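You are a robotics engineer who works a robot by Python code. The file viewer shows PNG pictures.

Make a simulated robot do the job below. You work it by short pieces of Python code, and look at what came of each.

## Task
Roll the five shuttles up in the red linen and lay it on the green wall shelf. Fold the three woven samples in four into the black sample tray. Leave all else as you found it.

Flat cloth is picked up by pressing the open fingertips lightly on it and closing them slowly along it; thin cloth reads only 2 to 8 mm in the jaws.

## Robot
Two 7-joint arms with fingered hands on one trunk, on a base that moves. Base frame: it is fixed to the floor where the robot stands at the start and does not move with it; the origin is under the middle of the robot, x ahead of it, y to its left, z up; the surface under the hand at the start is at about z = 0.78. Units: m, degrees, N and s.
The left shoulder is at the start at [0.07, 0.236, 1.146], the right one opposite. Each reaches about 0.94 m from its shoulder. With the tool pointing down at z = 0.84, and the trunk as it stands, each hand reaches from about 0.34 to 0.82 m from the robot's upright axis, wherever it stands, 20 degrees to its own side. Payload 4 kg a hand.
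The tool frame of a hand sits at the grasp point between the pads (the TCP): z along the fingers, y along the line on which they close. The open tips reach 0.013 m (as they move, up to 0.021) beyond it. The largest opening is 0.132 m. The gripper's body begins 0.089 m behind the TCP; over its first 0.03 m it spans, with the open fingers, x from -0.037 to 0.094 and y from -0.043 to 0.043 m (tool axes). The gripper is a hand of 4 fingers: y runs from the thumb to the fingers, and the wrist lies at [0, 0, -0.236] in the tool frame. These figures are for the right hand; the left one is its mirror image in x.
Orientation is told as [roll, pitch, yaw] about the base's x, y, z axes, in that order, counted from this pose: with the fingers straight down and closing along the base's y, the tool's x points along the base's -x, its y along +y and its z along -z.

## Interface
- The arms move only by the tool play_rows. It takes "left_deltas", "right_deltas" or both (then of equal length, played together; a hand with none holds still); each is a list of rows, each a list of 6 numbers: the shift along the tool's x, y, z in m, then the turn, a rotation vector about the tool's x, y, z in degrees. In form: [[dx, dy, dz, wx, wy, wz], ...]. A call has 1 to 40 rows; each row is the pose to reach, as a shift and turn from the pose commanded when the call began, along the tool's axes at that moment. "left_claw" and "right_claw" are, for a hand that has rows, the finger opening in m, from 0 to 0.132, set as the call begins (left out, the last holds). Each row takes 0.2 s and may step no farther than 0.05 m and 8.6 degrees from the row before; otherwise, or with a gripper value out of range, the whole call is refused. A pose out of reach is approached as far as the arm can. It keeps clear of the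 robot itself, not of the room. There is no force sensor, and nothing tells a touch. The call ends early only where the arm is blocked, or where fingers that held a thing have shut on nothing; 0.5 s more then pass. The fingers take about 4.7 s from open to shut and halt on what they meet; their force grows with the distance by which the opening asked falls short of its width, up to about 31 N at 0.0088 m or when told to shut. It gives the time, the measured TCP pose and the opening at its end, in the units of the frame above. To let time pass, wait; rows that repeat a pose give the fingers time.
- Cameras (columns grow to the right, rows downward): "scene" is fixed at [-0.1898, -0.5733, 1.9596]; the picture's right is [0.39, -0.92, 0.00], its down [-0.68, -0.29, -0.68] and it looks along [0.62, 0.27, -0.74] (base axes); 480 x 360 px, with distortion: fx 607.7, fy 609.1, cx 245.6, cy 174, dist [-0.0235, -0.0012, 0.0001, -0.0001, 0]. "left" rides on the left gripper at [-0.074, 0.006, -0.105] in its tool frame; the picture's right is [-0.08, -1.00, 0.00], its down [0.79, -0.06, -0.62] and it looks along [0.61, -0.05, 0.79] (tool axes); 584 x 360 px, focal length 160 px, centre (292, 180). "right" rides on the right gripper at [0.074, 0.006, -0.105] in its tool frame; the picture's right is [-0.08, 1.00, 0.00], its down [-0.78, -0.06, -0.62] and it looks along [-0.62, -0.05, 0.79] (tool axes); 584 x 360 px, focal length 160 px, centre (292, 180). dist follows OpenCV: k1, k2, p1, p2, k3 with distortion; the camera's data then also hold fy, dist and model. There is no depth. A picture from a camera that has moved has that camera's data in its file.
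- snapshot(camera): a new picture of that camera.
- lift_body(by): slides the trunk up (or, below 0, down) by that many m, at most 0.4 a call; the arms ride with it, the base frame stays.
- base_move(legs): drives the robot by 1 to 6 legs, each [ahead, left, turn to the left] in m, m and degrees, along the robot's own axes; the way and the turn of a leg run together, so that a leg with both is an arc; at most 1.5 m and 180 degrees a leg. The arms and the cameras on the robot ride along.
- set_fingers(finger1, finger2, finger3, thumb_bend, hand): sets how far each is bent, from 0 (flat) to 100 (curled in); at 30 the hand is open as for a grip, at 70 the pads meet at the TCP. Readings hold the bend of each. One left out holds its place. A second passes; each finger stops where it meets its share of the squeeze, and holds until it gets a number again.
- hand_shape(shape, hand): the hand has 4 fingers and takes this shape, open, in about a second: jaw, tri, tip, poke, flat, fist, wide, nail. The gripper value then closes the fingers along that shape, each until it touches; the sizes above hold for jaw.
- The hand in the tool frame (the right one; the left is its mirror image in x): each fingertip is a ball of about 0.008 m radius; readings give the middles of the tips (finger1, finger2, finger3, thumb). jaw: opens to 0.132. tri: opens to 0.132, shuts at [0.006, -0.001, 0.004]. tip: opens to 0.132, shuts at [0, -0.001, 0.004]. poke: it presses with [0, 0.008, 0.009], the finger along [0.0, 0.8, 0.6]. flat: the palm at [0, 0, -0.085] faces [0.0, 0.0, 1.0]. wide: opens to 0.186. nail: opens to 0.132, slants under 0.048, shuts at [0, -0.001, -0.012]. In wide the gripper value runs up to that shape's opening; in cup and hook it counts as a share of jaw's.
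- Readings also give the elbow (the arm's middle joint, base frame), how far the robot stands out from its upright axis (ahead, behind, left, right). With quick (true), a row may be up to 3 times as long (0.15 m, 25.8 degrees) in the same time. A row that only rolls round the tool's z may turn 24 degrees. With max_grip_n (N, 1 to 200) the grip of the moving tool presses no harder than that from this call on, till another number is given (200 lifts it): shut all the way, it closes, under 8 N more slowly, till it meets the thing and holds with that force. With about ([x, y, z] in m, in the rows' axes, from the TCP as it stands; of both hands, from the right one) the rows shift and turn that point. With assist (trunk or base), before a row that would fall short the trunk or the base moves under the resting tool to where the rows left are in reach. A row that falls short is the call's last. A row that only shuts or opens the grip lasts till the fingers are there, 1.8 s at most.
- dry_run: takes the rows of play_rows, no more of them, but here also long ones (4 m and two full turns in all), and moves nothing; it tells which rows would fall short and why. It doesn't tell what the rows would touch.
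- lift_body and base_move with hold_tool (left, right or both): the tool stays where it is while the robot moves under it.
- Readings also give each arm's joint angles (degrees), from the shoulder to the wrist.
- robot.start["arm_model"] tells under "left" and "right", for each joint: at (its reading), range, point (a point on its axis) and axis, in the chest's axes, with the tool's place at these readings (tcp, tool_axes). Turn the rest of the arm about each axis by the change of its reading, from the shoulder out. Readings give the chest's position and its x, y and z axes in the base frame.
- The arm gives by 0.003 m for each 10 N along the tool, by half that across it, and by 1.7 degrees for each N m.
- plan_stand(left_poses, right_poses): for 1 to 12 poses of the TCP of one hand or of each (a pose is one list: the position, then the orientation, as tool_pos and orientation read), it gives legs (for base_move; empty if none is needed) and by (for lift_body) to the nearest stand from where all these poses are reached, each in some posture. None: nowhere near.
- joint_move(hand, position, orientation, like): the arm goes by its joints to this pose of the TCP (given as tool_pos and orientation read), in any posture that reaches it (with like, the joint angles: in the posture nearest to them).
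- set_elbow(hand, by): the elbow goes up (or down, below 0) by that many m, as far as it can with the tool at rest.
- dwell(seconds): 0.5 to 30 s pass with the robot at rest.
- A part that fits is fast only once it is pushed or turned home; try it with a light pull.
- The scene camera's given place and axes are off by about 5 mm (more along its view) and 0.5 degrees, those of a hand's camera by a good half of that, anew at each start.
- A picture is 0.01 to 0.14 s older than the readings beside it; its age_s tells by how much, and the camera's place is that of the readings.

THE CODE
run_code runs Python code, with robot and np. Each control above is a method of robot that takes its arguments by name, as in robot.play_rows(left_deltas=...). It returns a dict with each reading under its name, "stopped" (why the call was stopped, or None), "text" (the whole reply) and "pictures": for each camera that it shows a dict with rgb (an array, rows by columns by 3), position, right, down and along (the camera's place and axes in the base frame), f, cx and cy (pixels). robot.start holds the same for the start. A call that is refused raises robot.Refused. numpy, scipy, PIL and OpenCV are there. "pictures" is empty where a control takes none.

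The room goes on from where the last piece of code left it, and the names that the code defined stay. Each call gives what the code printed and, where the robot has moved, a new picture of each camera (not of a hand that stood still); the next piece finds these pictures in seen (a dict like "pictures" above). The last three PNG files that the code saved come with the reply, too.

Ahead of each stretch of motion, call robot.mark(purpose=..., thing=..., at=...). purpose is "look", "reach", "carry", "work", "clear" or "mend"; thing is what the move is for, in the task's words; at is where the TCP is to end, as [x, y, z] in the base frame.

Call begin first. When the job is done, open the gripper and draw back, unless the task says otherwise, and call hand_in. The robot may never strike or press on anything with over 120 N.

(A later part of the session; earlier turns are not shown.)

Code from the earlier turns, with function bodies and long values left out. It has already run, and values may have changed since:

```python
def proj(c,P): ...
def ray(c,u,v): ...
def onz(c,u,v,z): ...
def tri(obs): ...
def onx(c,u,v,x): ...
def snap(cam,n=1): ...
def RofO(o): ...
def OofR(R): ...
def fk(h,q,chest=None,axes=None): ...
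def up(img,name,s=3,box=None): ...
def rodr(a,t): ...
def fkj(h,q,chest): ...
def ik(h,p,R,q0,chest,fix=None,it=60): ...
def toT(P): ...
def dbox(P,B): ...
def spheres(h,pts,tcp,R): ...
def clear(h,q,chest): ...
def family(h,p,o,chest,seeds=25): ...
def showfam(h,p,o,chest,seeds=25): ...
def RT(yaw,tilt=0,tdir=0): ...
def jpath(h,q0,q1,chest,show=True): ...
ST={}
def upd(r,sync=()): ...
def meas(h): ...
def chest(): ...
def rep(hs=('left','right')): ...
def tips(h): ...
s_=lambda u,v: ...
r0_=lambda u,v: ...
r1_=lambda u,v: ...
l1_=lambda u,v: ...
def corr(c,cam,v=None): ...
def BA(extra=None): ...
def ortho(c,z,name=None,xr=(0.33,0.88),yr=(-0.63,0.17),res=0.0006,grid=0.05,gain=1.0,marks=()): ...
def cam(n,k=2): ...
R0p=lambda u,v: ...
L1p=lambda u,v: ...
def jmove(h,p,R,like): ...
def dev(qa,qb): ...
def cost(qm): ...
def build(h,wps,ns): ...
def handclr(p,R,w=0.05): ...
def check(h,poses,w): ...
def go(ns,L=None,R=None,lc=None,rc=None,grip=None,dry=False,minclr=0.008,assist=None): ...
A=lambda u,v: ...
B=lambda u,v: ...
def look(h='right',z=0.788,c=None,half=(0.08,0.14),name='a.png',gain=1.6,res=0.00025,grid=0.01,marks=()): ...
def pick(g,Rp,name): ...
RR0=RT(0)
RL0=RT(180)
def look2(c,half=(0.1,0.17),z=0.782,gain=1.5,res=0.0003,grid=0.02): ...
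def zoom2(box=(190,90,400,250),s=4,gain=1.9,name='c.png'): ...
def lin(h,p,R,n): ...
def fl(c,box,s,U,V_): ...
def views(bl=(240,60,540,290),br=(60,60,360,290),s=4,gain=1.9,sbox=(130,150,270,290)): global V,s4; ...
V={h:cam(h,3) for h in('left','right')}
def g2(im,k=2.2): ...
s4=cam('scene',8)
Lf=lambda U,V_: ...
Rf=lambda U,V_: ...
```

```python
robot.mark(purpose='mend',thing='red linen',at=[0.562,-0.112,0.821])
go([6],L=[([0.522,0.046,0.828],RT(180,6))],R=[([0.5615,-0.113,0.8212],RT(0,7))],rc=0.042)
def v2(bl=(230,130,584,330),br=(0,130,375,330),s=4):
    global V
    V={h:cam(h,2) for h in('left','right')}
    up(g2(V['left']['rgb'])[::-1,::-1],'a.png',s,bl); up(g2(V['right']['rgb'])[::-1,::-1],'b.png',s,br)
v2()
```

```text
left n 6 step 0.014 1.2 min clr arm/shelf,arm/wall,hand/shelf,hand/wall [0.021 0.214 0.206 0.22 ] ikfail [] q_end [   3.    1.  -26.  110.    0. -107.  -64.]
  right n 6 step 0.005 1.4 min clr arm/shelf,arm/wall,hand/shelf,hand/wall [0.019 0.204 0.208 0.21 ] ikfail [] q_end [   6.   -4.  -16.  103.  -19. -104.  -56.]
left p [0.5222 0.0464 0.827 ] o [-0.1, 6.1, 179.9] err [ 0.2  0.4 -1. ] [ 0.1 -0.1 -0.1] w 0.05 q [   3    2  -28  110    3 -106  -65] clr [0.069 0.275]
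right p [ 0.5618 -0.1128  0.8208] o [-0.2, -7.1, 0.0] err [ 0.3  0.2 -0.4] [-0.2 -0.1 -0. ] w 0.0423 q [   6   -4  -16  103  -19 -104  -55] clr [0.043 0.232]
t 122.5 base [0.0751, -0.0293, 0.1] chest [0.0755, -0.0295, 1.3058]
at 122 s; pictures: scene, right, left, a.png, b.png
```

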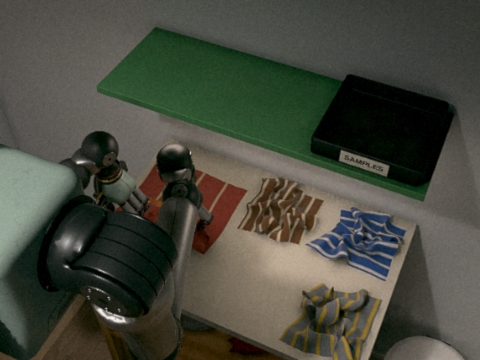

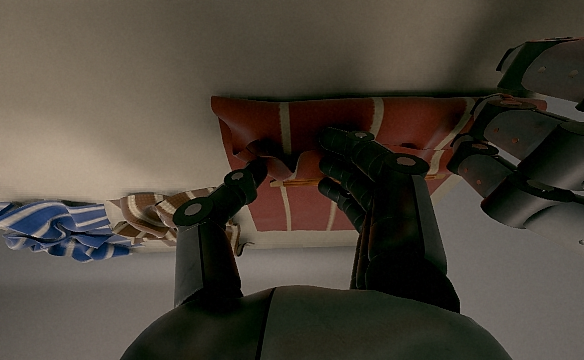

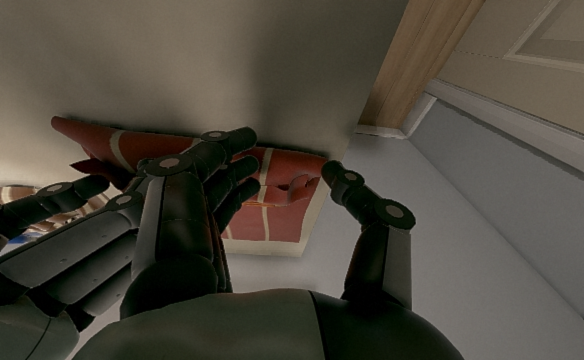

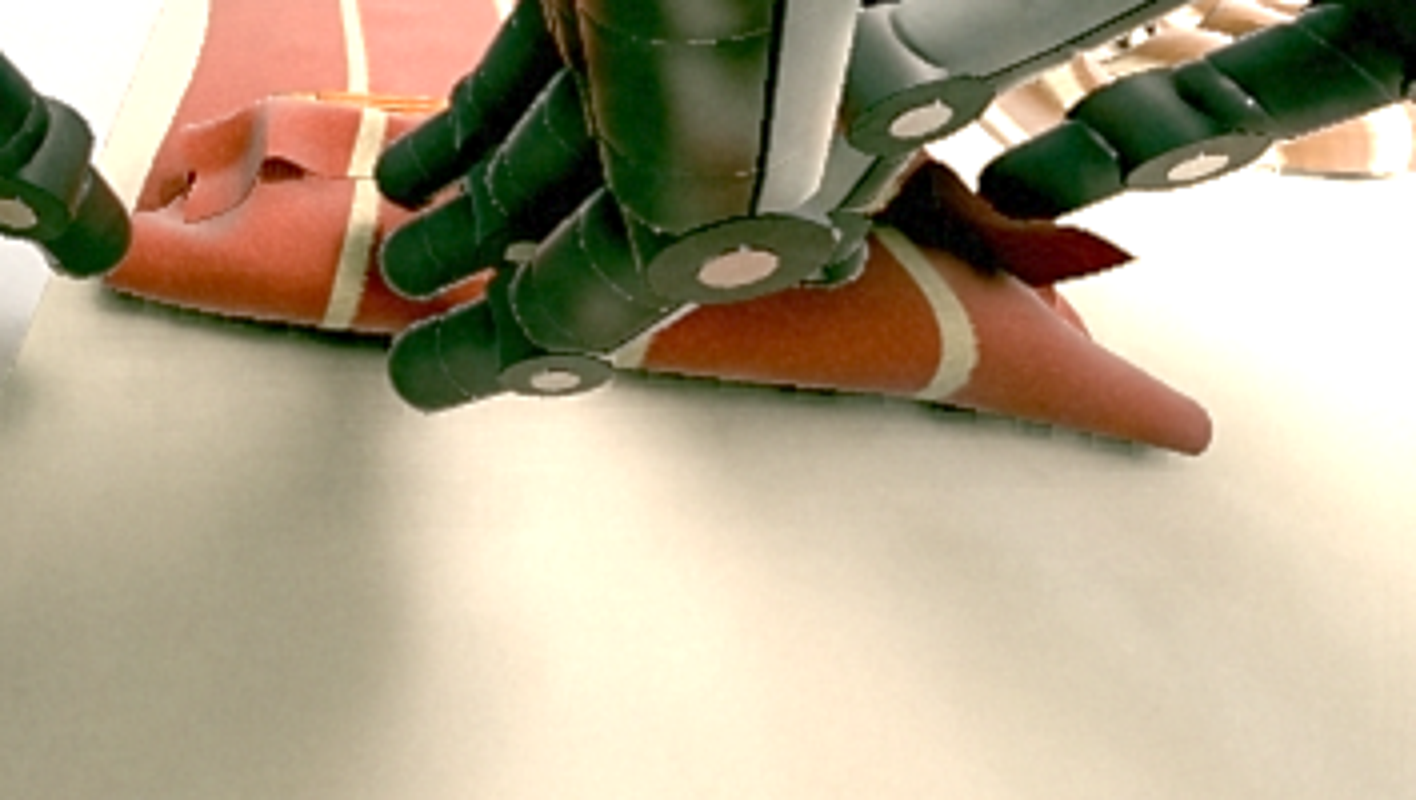

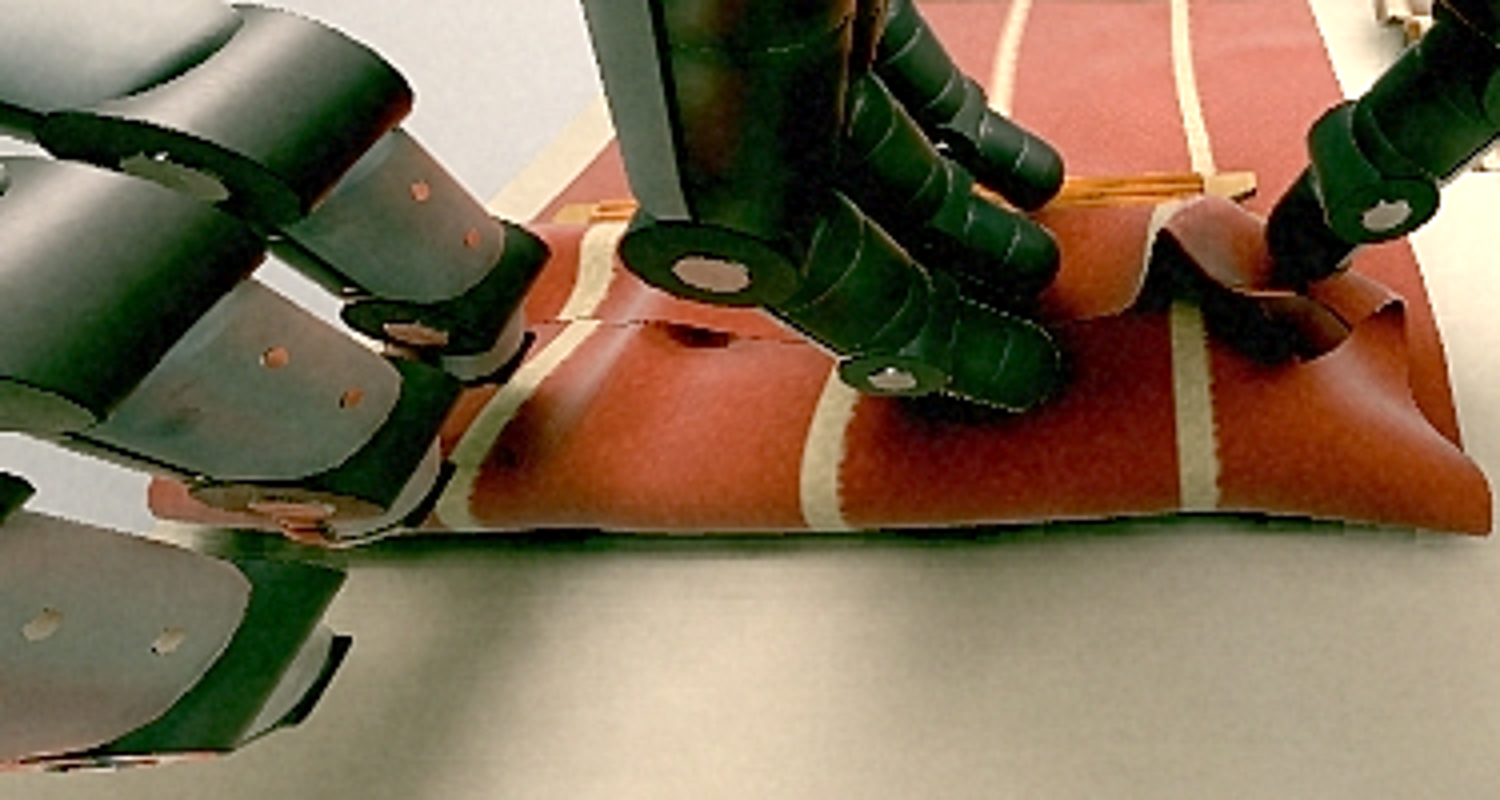

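```python
go([1],R=[([0.5615,-0.112,0.8212],RT(0,7))],rc=0.0,grip=6); print(ST['right_fingertips'])
go([3,3],R=[([0.571,-0.116,0.834],RT(0,7)),([0.590,-0.122,0.836],RT(0,6))])
v2()
```

```text
right n 1 step 0.001 0.0 min clr arm/shelf,arm/wall,hand/shelf,hand/wall [0.043 0.23  0.21  0.227] ikfail [] q_end [   6.   -4.  -16.  103.  -19. -104.  -56.]
right p [ 0.5613 -0.1122  0.8211] o [-0.2, -7.1, 0.0] err [-0.2 -0.2 -0.1] [-0.2 -0.1 -0. ] w 0.0333 q [   6   -4  -16  104  -19 -104  -55] clr [0.042 0.232]
t 123.1 base [0.0751, -0.0293, 0.1] chest [0.0756, -0.0295, 1.3058]
[[0.0224, 0.0228, 0.0056], [-0.0002, 0.0239, 0.0052], [-0.0225, 0.0227, 0.0058], [-0.0005, -0.0266, 0.003]]
  right n 6 step 0.009 0.5 min clr arm/shelf,arm/wall,hand/shelf,hand/wall [0.013 0.2   0.196 0.198] ikfail [] q_end [  10.   -6.  -12.   99.  -19. -106.  -59.]
right p [ 0.5894 -0.1208  0.8358] o [0.0, -5.7, 0.0] err [-0.6  1.2 -0.2] [0.  0.3 0. ] w 0.0 q [  10   -6  -12  100  -18 -106  -59] clr [0.011 0.202]
t 124.9 base [0.0751, -0.0293, 0.1] chest [0.0758, -0.0294, 1.3058]
at 125 s; pictures: scene, right, a.png, b.png
```

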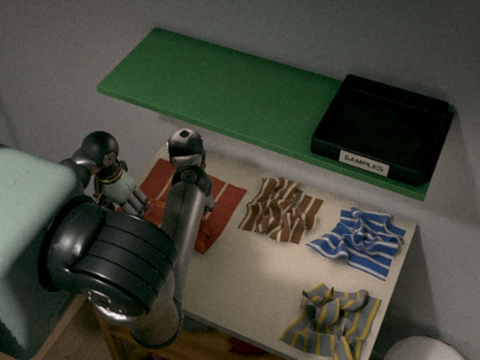

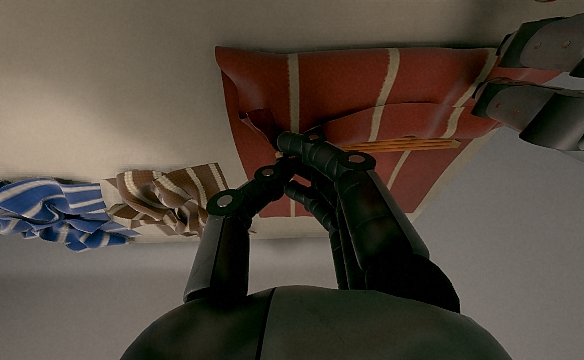

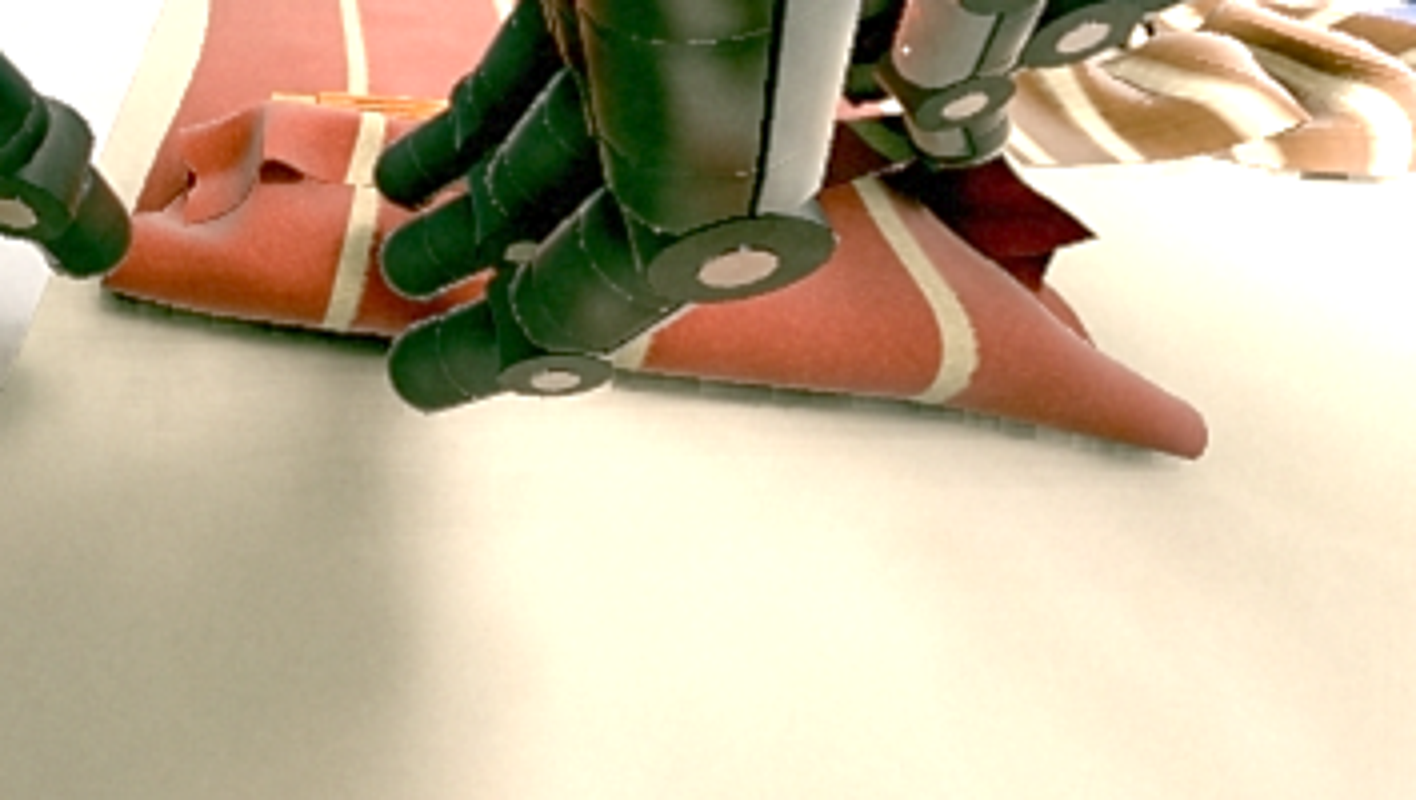

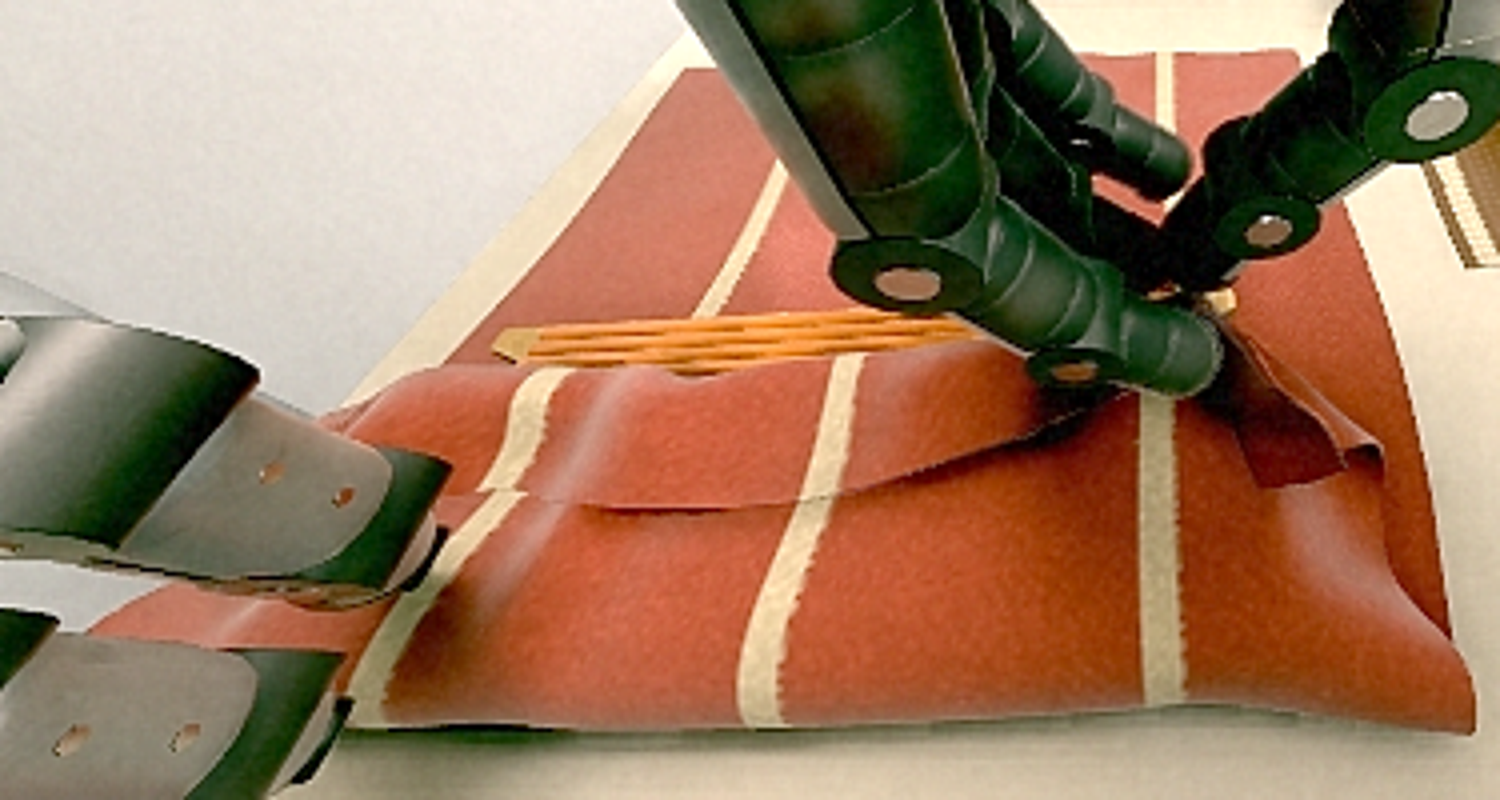

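```python
go([6,5],R=[([0.586,-0.119,0.836],RT(0,7)),([0.566,-0.113,0.824],RT(0,7))],rc=0.042,grip=10)
v2()
```

```text
right n 11 step 0.007 0.2 min clr arm/shelf,arm/wall,hand/shelf,hand/wall [0.013 0.2   0.195 0.198] ikfail [] q_end [   6.   -5.  -15.  103.  -19. -104.  -57.]
right p [ 0.5658 -0.1123  0.8237] o [-0.1, -6.8, 0.0] err [-0.2  0.7 -0.3] [-0.1  0.2 -0. ] w 0.0409 q [   6   -4  -16  103  -19 -104  -56] clr [0.037 0.227]
t 129.9 base [0.0751, -0.0293, 0.1] chest [0.0755, -0.0295, 1.3058]
at 130 s; pictures: scene, right, a.png, b.png
```

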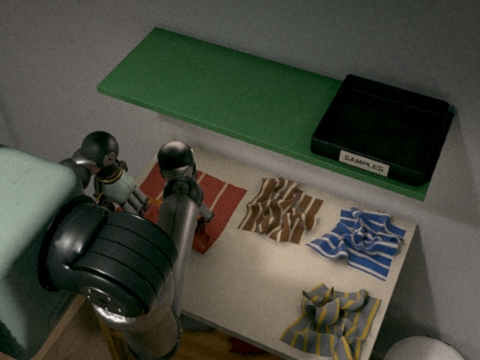

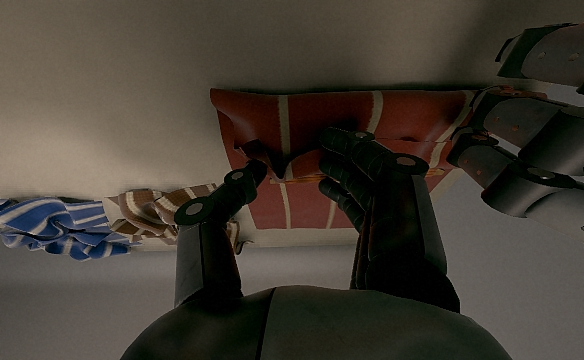

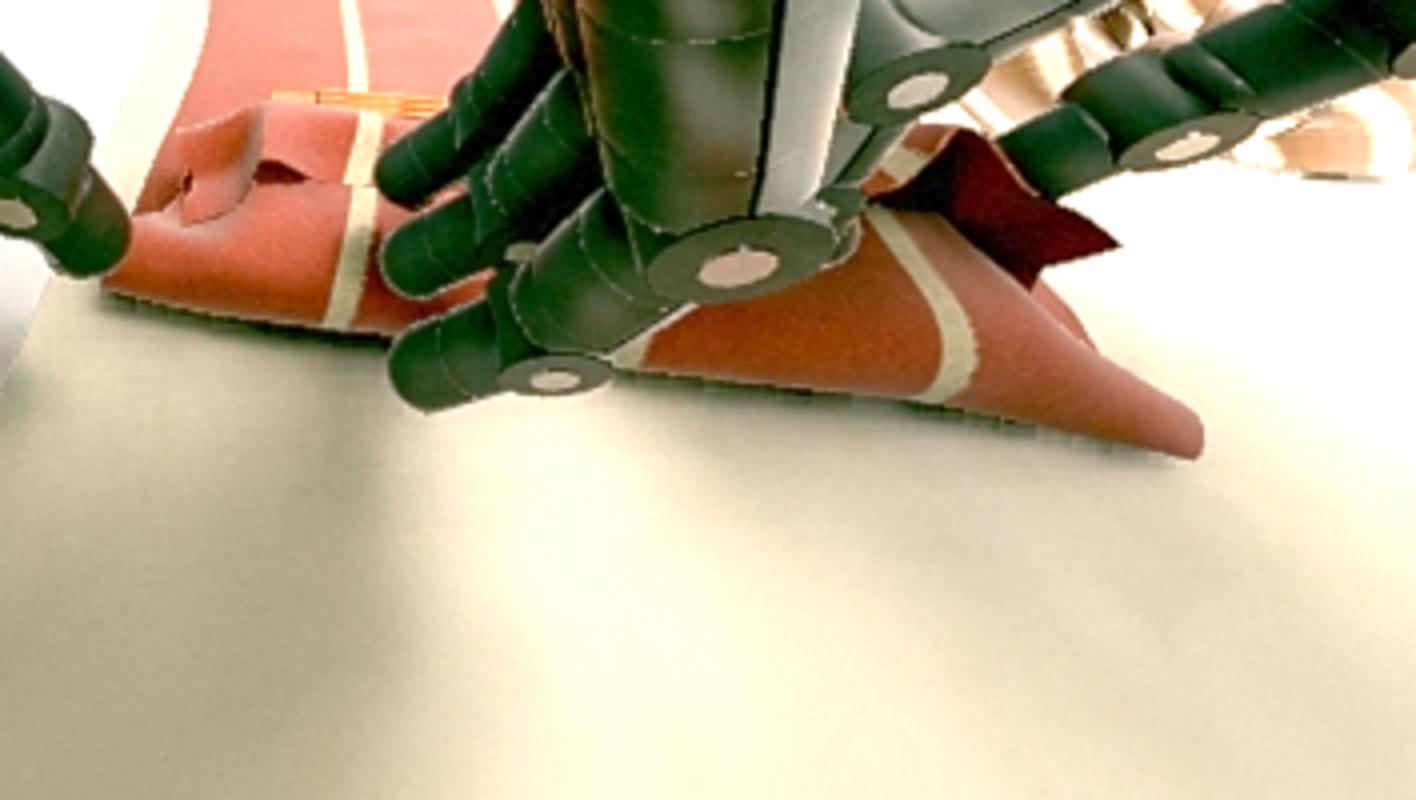

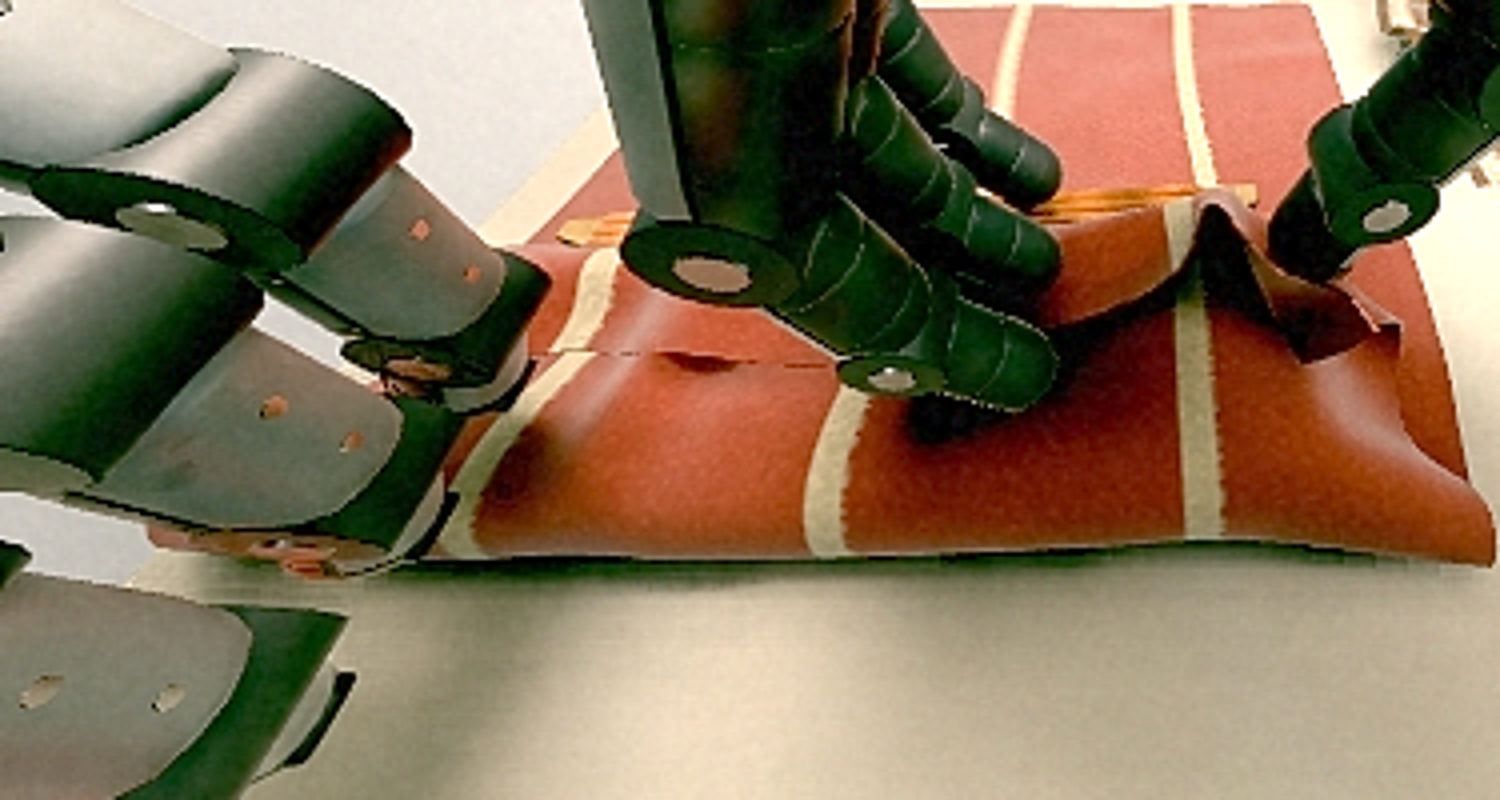

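```python
Lf=lambda U,V_:fl(V['left'],(230,130),4,U,V_); Rf=lambda U,V_:fl(V['right'],(0,130),4,U,V_)
ap,e=tri([Lf(962,131),Rf(1212,204)]); print(ap.round(4),e)
print(tri([Lf(900,186),Rf(1180,272)]),tri([Lf(1118,243),Rf(1378,332)]))
def shut(hs,w=0.0,grip=10):
    kw={}
    for h in hs: kw[h+'_deltas']=[[0,0,0,0,0,0]]; kw[h+'_claw']=w
    r=upd(robot.play_rows(max_grip_n=grip,**kw)); rep(hs)
    for h in hs: print(ST[h+'_fingertips'])
gp=np.array([ap[0]+0.002,ap[1]-0.001,max(0.821,ap[2]-0.003)])
go([3],R=[(gp,RT(0,7))]); shut(['right'])
v2()
```

```text
[ 0.5706 -0.1196  0.8262] [0.0014754610531920787, 0.0014754610531920198]
(array([ 0.56544573, -0.11254569,  0.81179283]), [0.0010898950399277395, 0.001089895039927998]) (array([ 0.54851387, -0.15009158,  0.81167155]), [2.714448244752144e-05, 2.71444824475083e-05])
  right n 3 step 0.005 0.0 min clr arm/shelf,arm/wall,hand/shelf,hand/wall [0.034 0.219 0.208 0.215] ikfail [] q_end [   7.   -5.  -14.  102.  -19. -104.  -58.]
right p [ 0.5724 -0.1204  0.8229] o [-0.1, -6.8, 0.0] err [-0.2  0.2 -0.3] [-0.1  0.2 -0. ] w 0.0409 q [   7   -4  -14  102  -19 -104  -57] clr [0.033 0.221]
t 130.9 base [0.0751, -0.0293, 0.1] chest [0.0756, -0.0294, 1.3058]
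right p [ 0.5722 -0.1204  0.8227] o [-0.1, -6.8, 0.0] err [-0.4  0.2 -0.5] [-0.1  0.2 -0. ] w 0.0 q [   7   -4  -14  102  -19 -104  -57] clr [0.033 0.221]
t 133.6 base [0.0751, -0.0293, 0.1] chest [0.0756, -0.0295, 1.3058]
[[0.023, -0.0035, 0.0024], [-0.0004, 0.0112, 0.0082], [-0.0227, -0.0018, 0.003], [0.0008, -0.0053, 0.0044]]
at 134 s; pictures: scene, right, a.png, b.png
```

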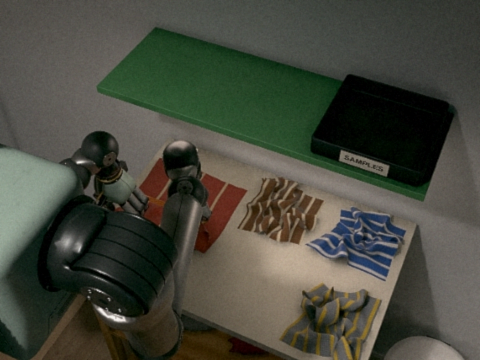

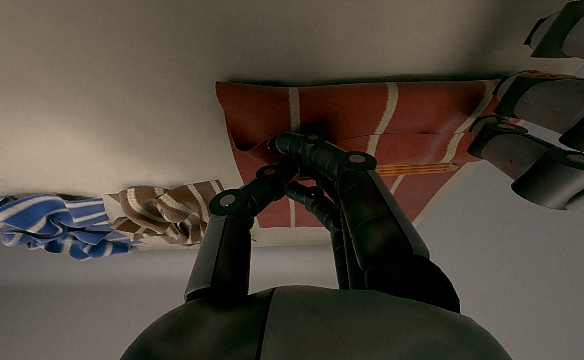

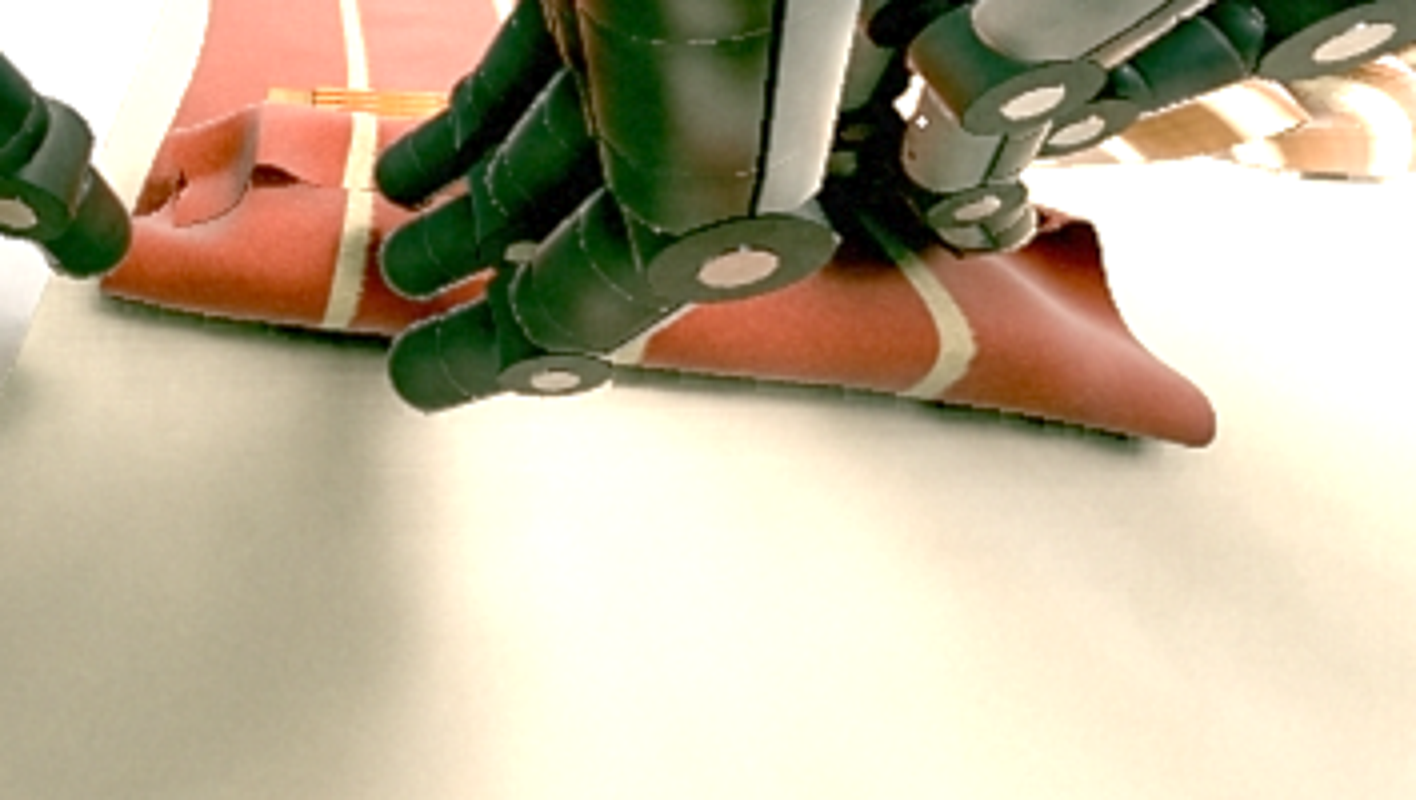

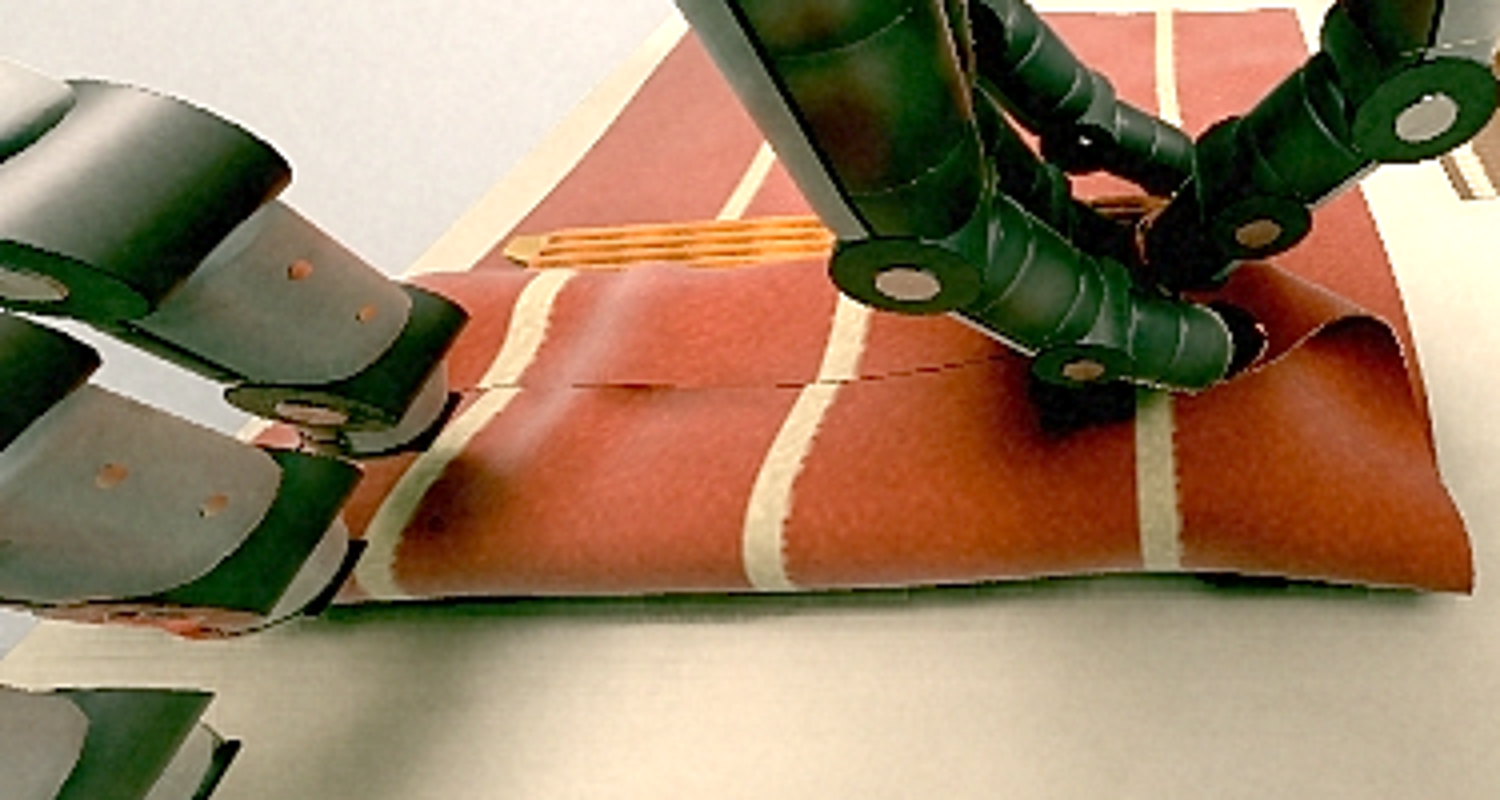

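```python
go([3,4],R=[([0.586,-0.123,0.835],RT(0,7)),([0.612,-0.128,0.829],RT(0,3))])
v2(br=(0,150,375,350))
```

```text
right n 7 step 0.009 1.4 min clr arm/shelf,arm/wall,hand/shelf,hand/wall [0.013 0.173 0.196 0.177] ikfail [] q_end [  15.   -8.  -10.   92.  -18. -106.  -61.]
right p [ 0.6121 -0.1274  0.8296] o [0.3, -3.0, 0.0] err [0.1 0.6 0.6] [0.3 0.  0. ] w 0.0 q [  15   -8   -9   93  -18 -106  -61] clr [0.011 0.175]
t 135.3 base [0.0751, -0.0293, 0.1] chest [0.076, -0.0295, 1.3058]
at 135 s; pictures: scene, right, a.png, b.png
```

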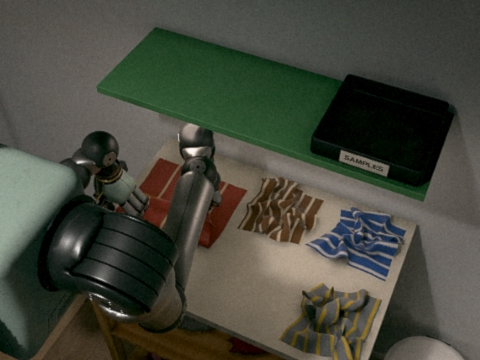

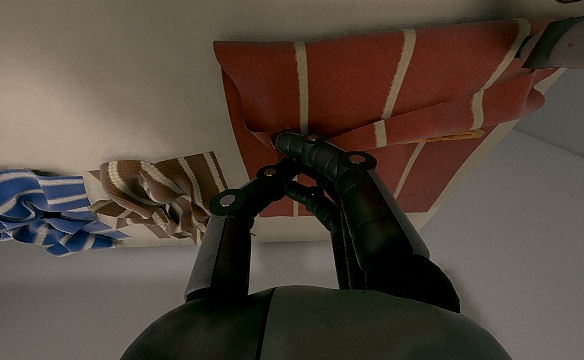

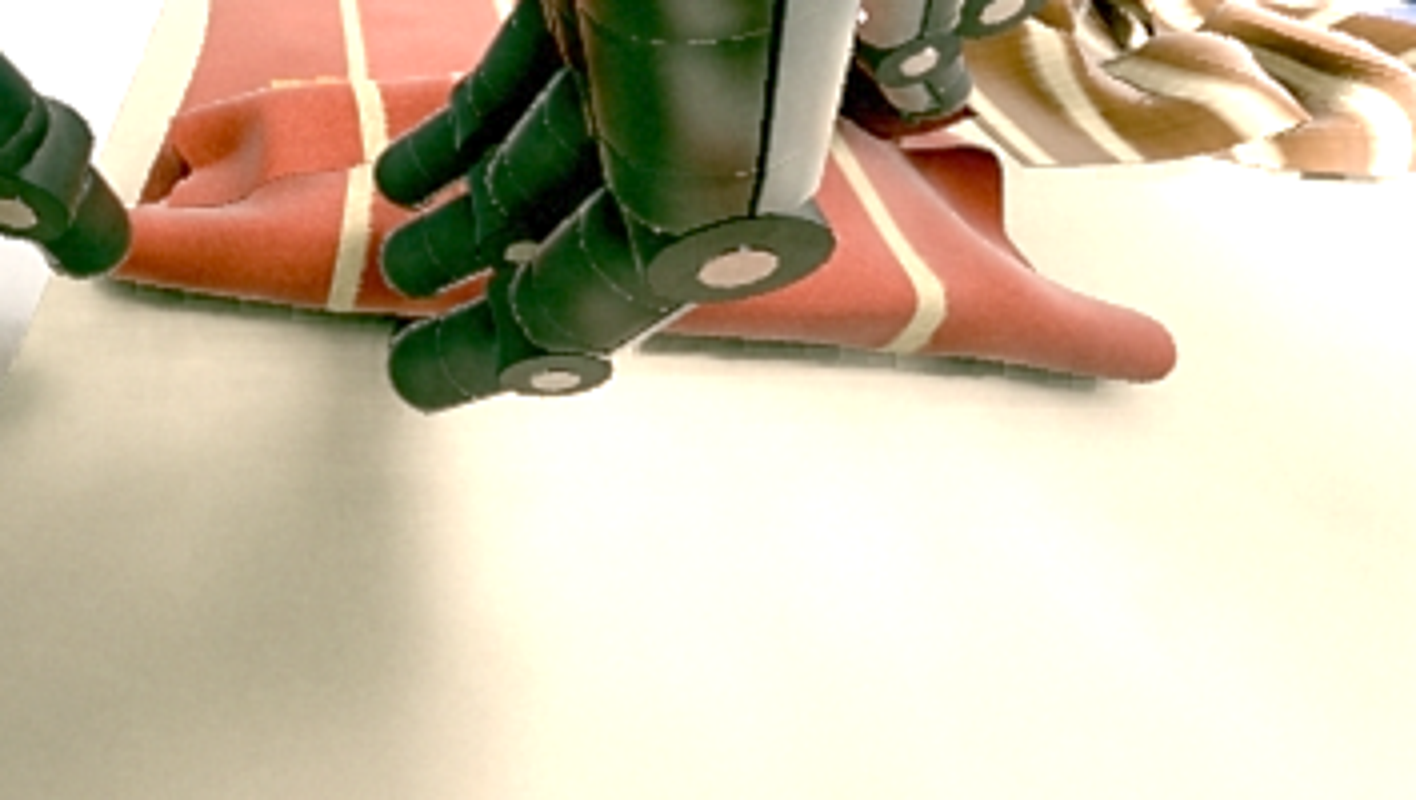

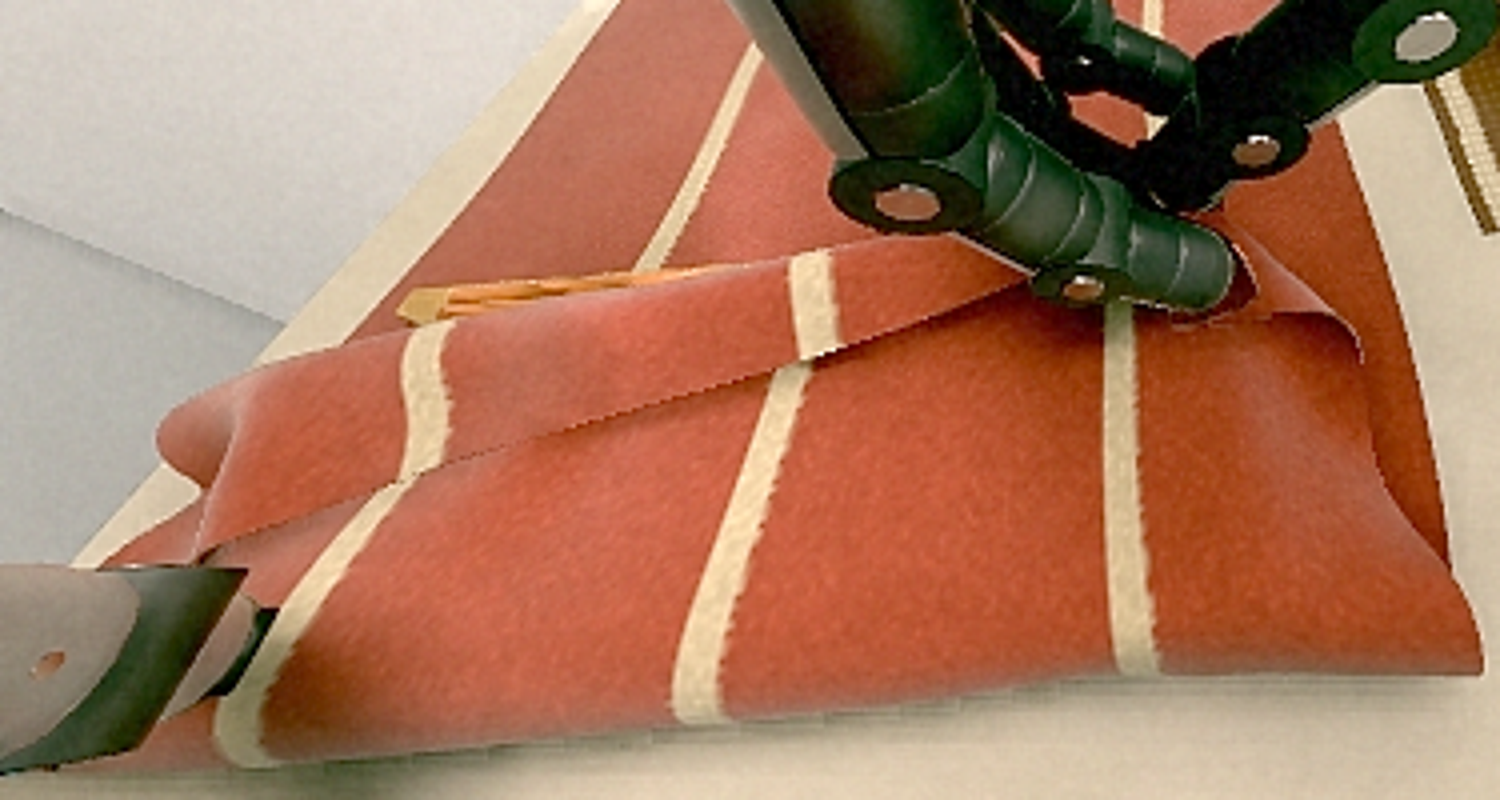

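```python
robot.mark(purpose='clear',thing='red linen',at=[0.615,-0.13,0.822])
go([2],R=[([0.614,-0.125,0.8225],RT(0,1))])
shut(['right'],0.05)
robot.mark(purpose='reach',thing='red linen',at=[0.732,-0.141,0.793])
go([3,6,4],L=[([0.57,0.046,0.831],RT(180,5)),([0.705,0.040,0.818],RT(180,1)),([0.738,0.037,0.802],RL0)],R=[([0.635,-0.131,0.826],RT(0,2)),([0.71,-0.140,0.814],RR0),([0.730,-0.141,0.802],RR0)],lc=0.045,rc=0.045)
V=look2([0.69,-0.05],half=(0.13,0.18))
s4=cam('scene',4); up(g2(s4['rgb'],1.5),'c.png',7,(110,130,280,280))
```

```text
right n 2 step 0.004 1.0 min clr arm/shelf,arm/wall,hand/shelf,hand/wall [0.018 0.168 0.208 0.176] ikfail [] q_end [  16.   -8.   -9.   89.  -18. -107.  -62.]
right p [ 0.6146 -0.1243  0.8232] o [0.0, -0.9, 0.0] err [0.6 0.7 0.7] [0.  0.1 0. ] w 0.0 q [  16   -8   -9   89  -18 -107  -61] clr [0.018 0.169]
t 136.1 base [0.0751, -0.0293, 0.1] chest [0.0759, -0.0294, 1.3058]
right p [ 0.6143 -0.1244  0.8227] o [0.0, -0.9, 0.0] err [0.3 0.6 0.2] [0.  0.1 0. ] w 0.0505 q [  16   -8   -9   90  -18 -107  -61] clr [0.017 0.169]
t 137.3 base [0.0751, -0.0293, 0.1] chest [0.0759, -0.0295, 1.3058]
[[0.023, 0.0323, 0.0045], [0.0001, 0.0332, 0.0047], [-0.0224, 0.0328, 0.0051], [-0.0001, -0.0352, 0.0042]]
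  left n 13 step 0.026 0.8 min clr arm/shelf,arm/wall,hand/shelf,hand/wall [0.015 0.048 0.201 0.057] ikfail [] q_end [ 42. -11. -12.  46.   1. -90. -75.]
  right n 13 step 0.015 0.5 min clr arm/shelf,arm/wall,hand/shelf,hand/wall [0.018 0.05  0.208 0.058] ikfail [] q_end [ 38.  -6.  -7.  54. -16. -93. -65.]
left p [0.739  0.0378 0.8021] o [0.1, 0.1, -179.9] err [1.  0.8 0.1] [-0.1 -0.1  0.1] w 0.045 q [ 41 -11 -12  48  -1 -90 -73] clr [0.032 0.048]
right p [ 0.7305 -0.1407  0.8023] o [0.0, -0.1, 0.0] err [0.5 0.3 0.3] [ 0.  -0.1  0. ] w 0.0458 q [ 37  -6  -7  56 -16 -93 -64] clr [0.036 0.051]
t 140.9 base [0.0751, -0.0293, 0.1] chest [0.078, -0.0297, 1.3058]
at 141 s; pictures: scene, right, left, a.png, b.png, c.png
```

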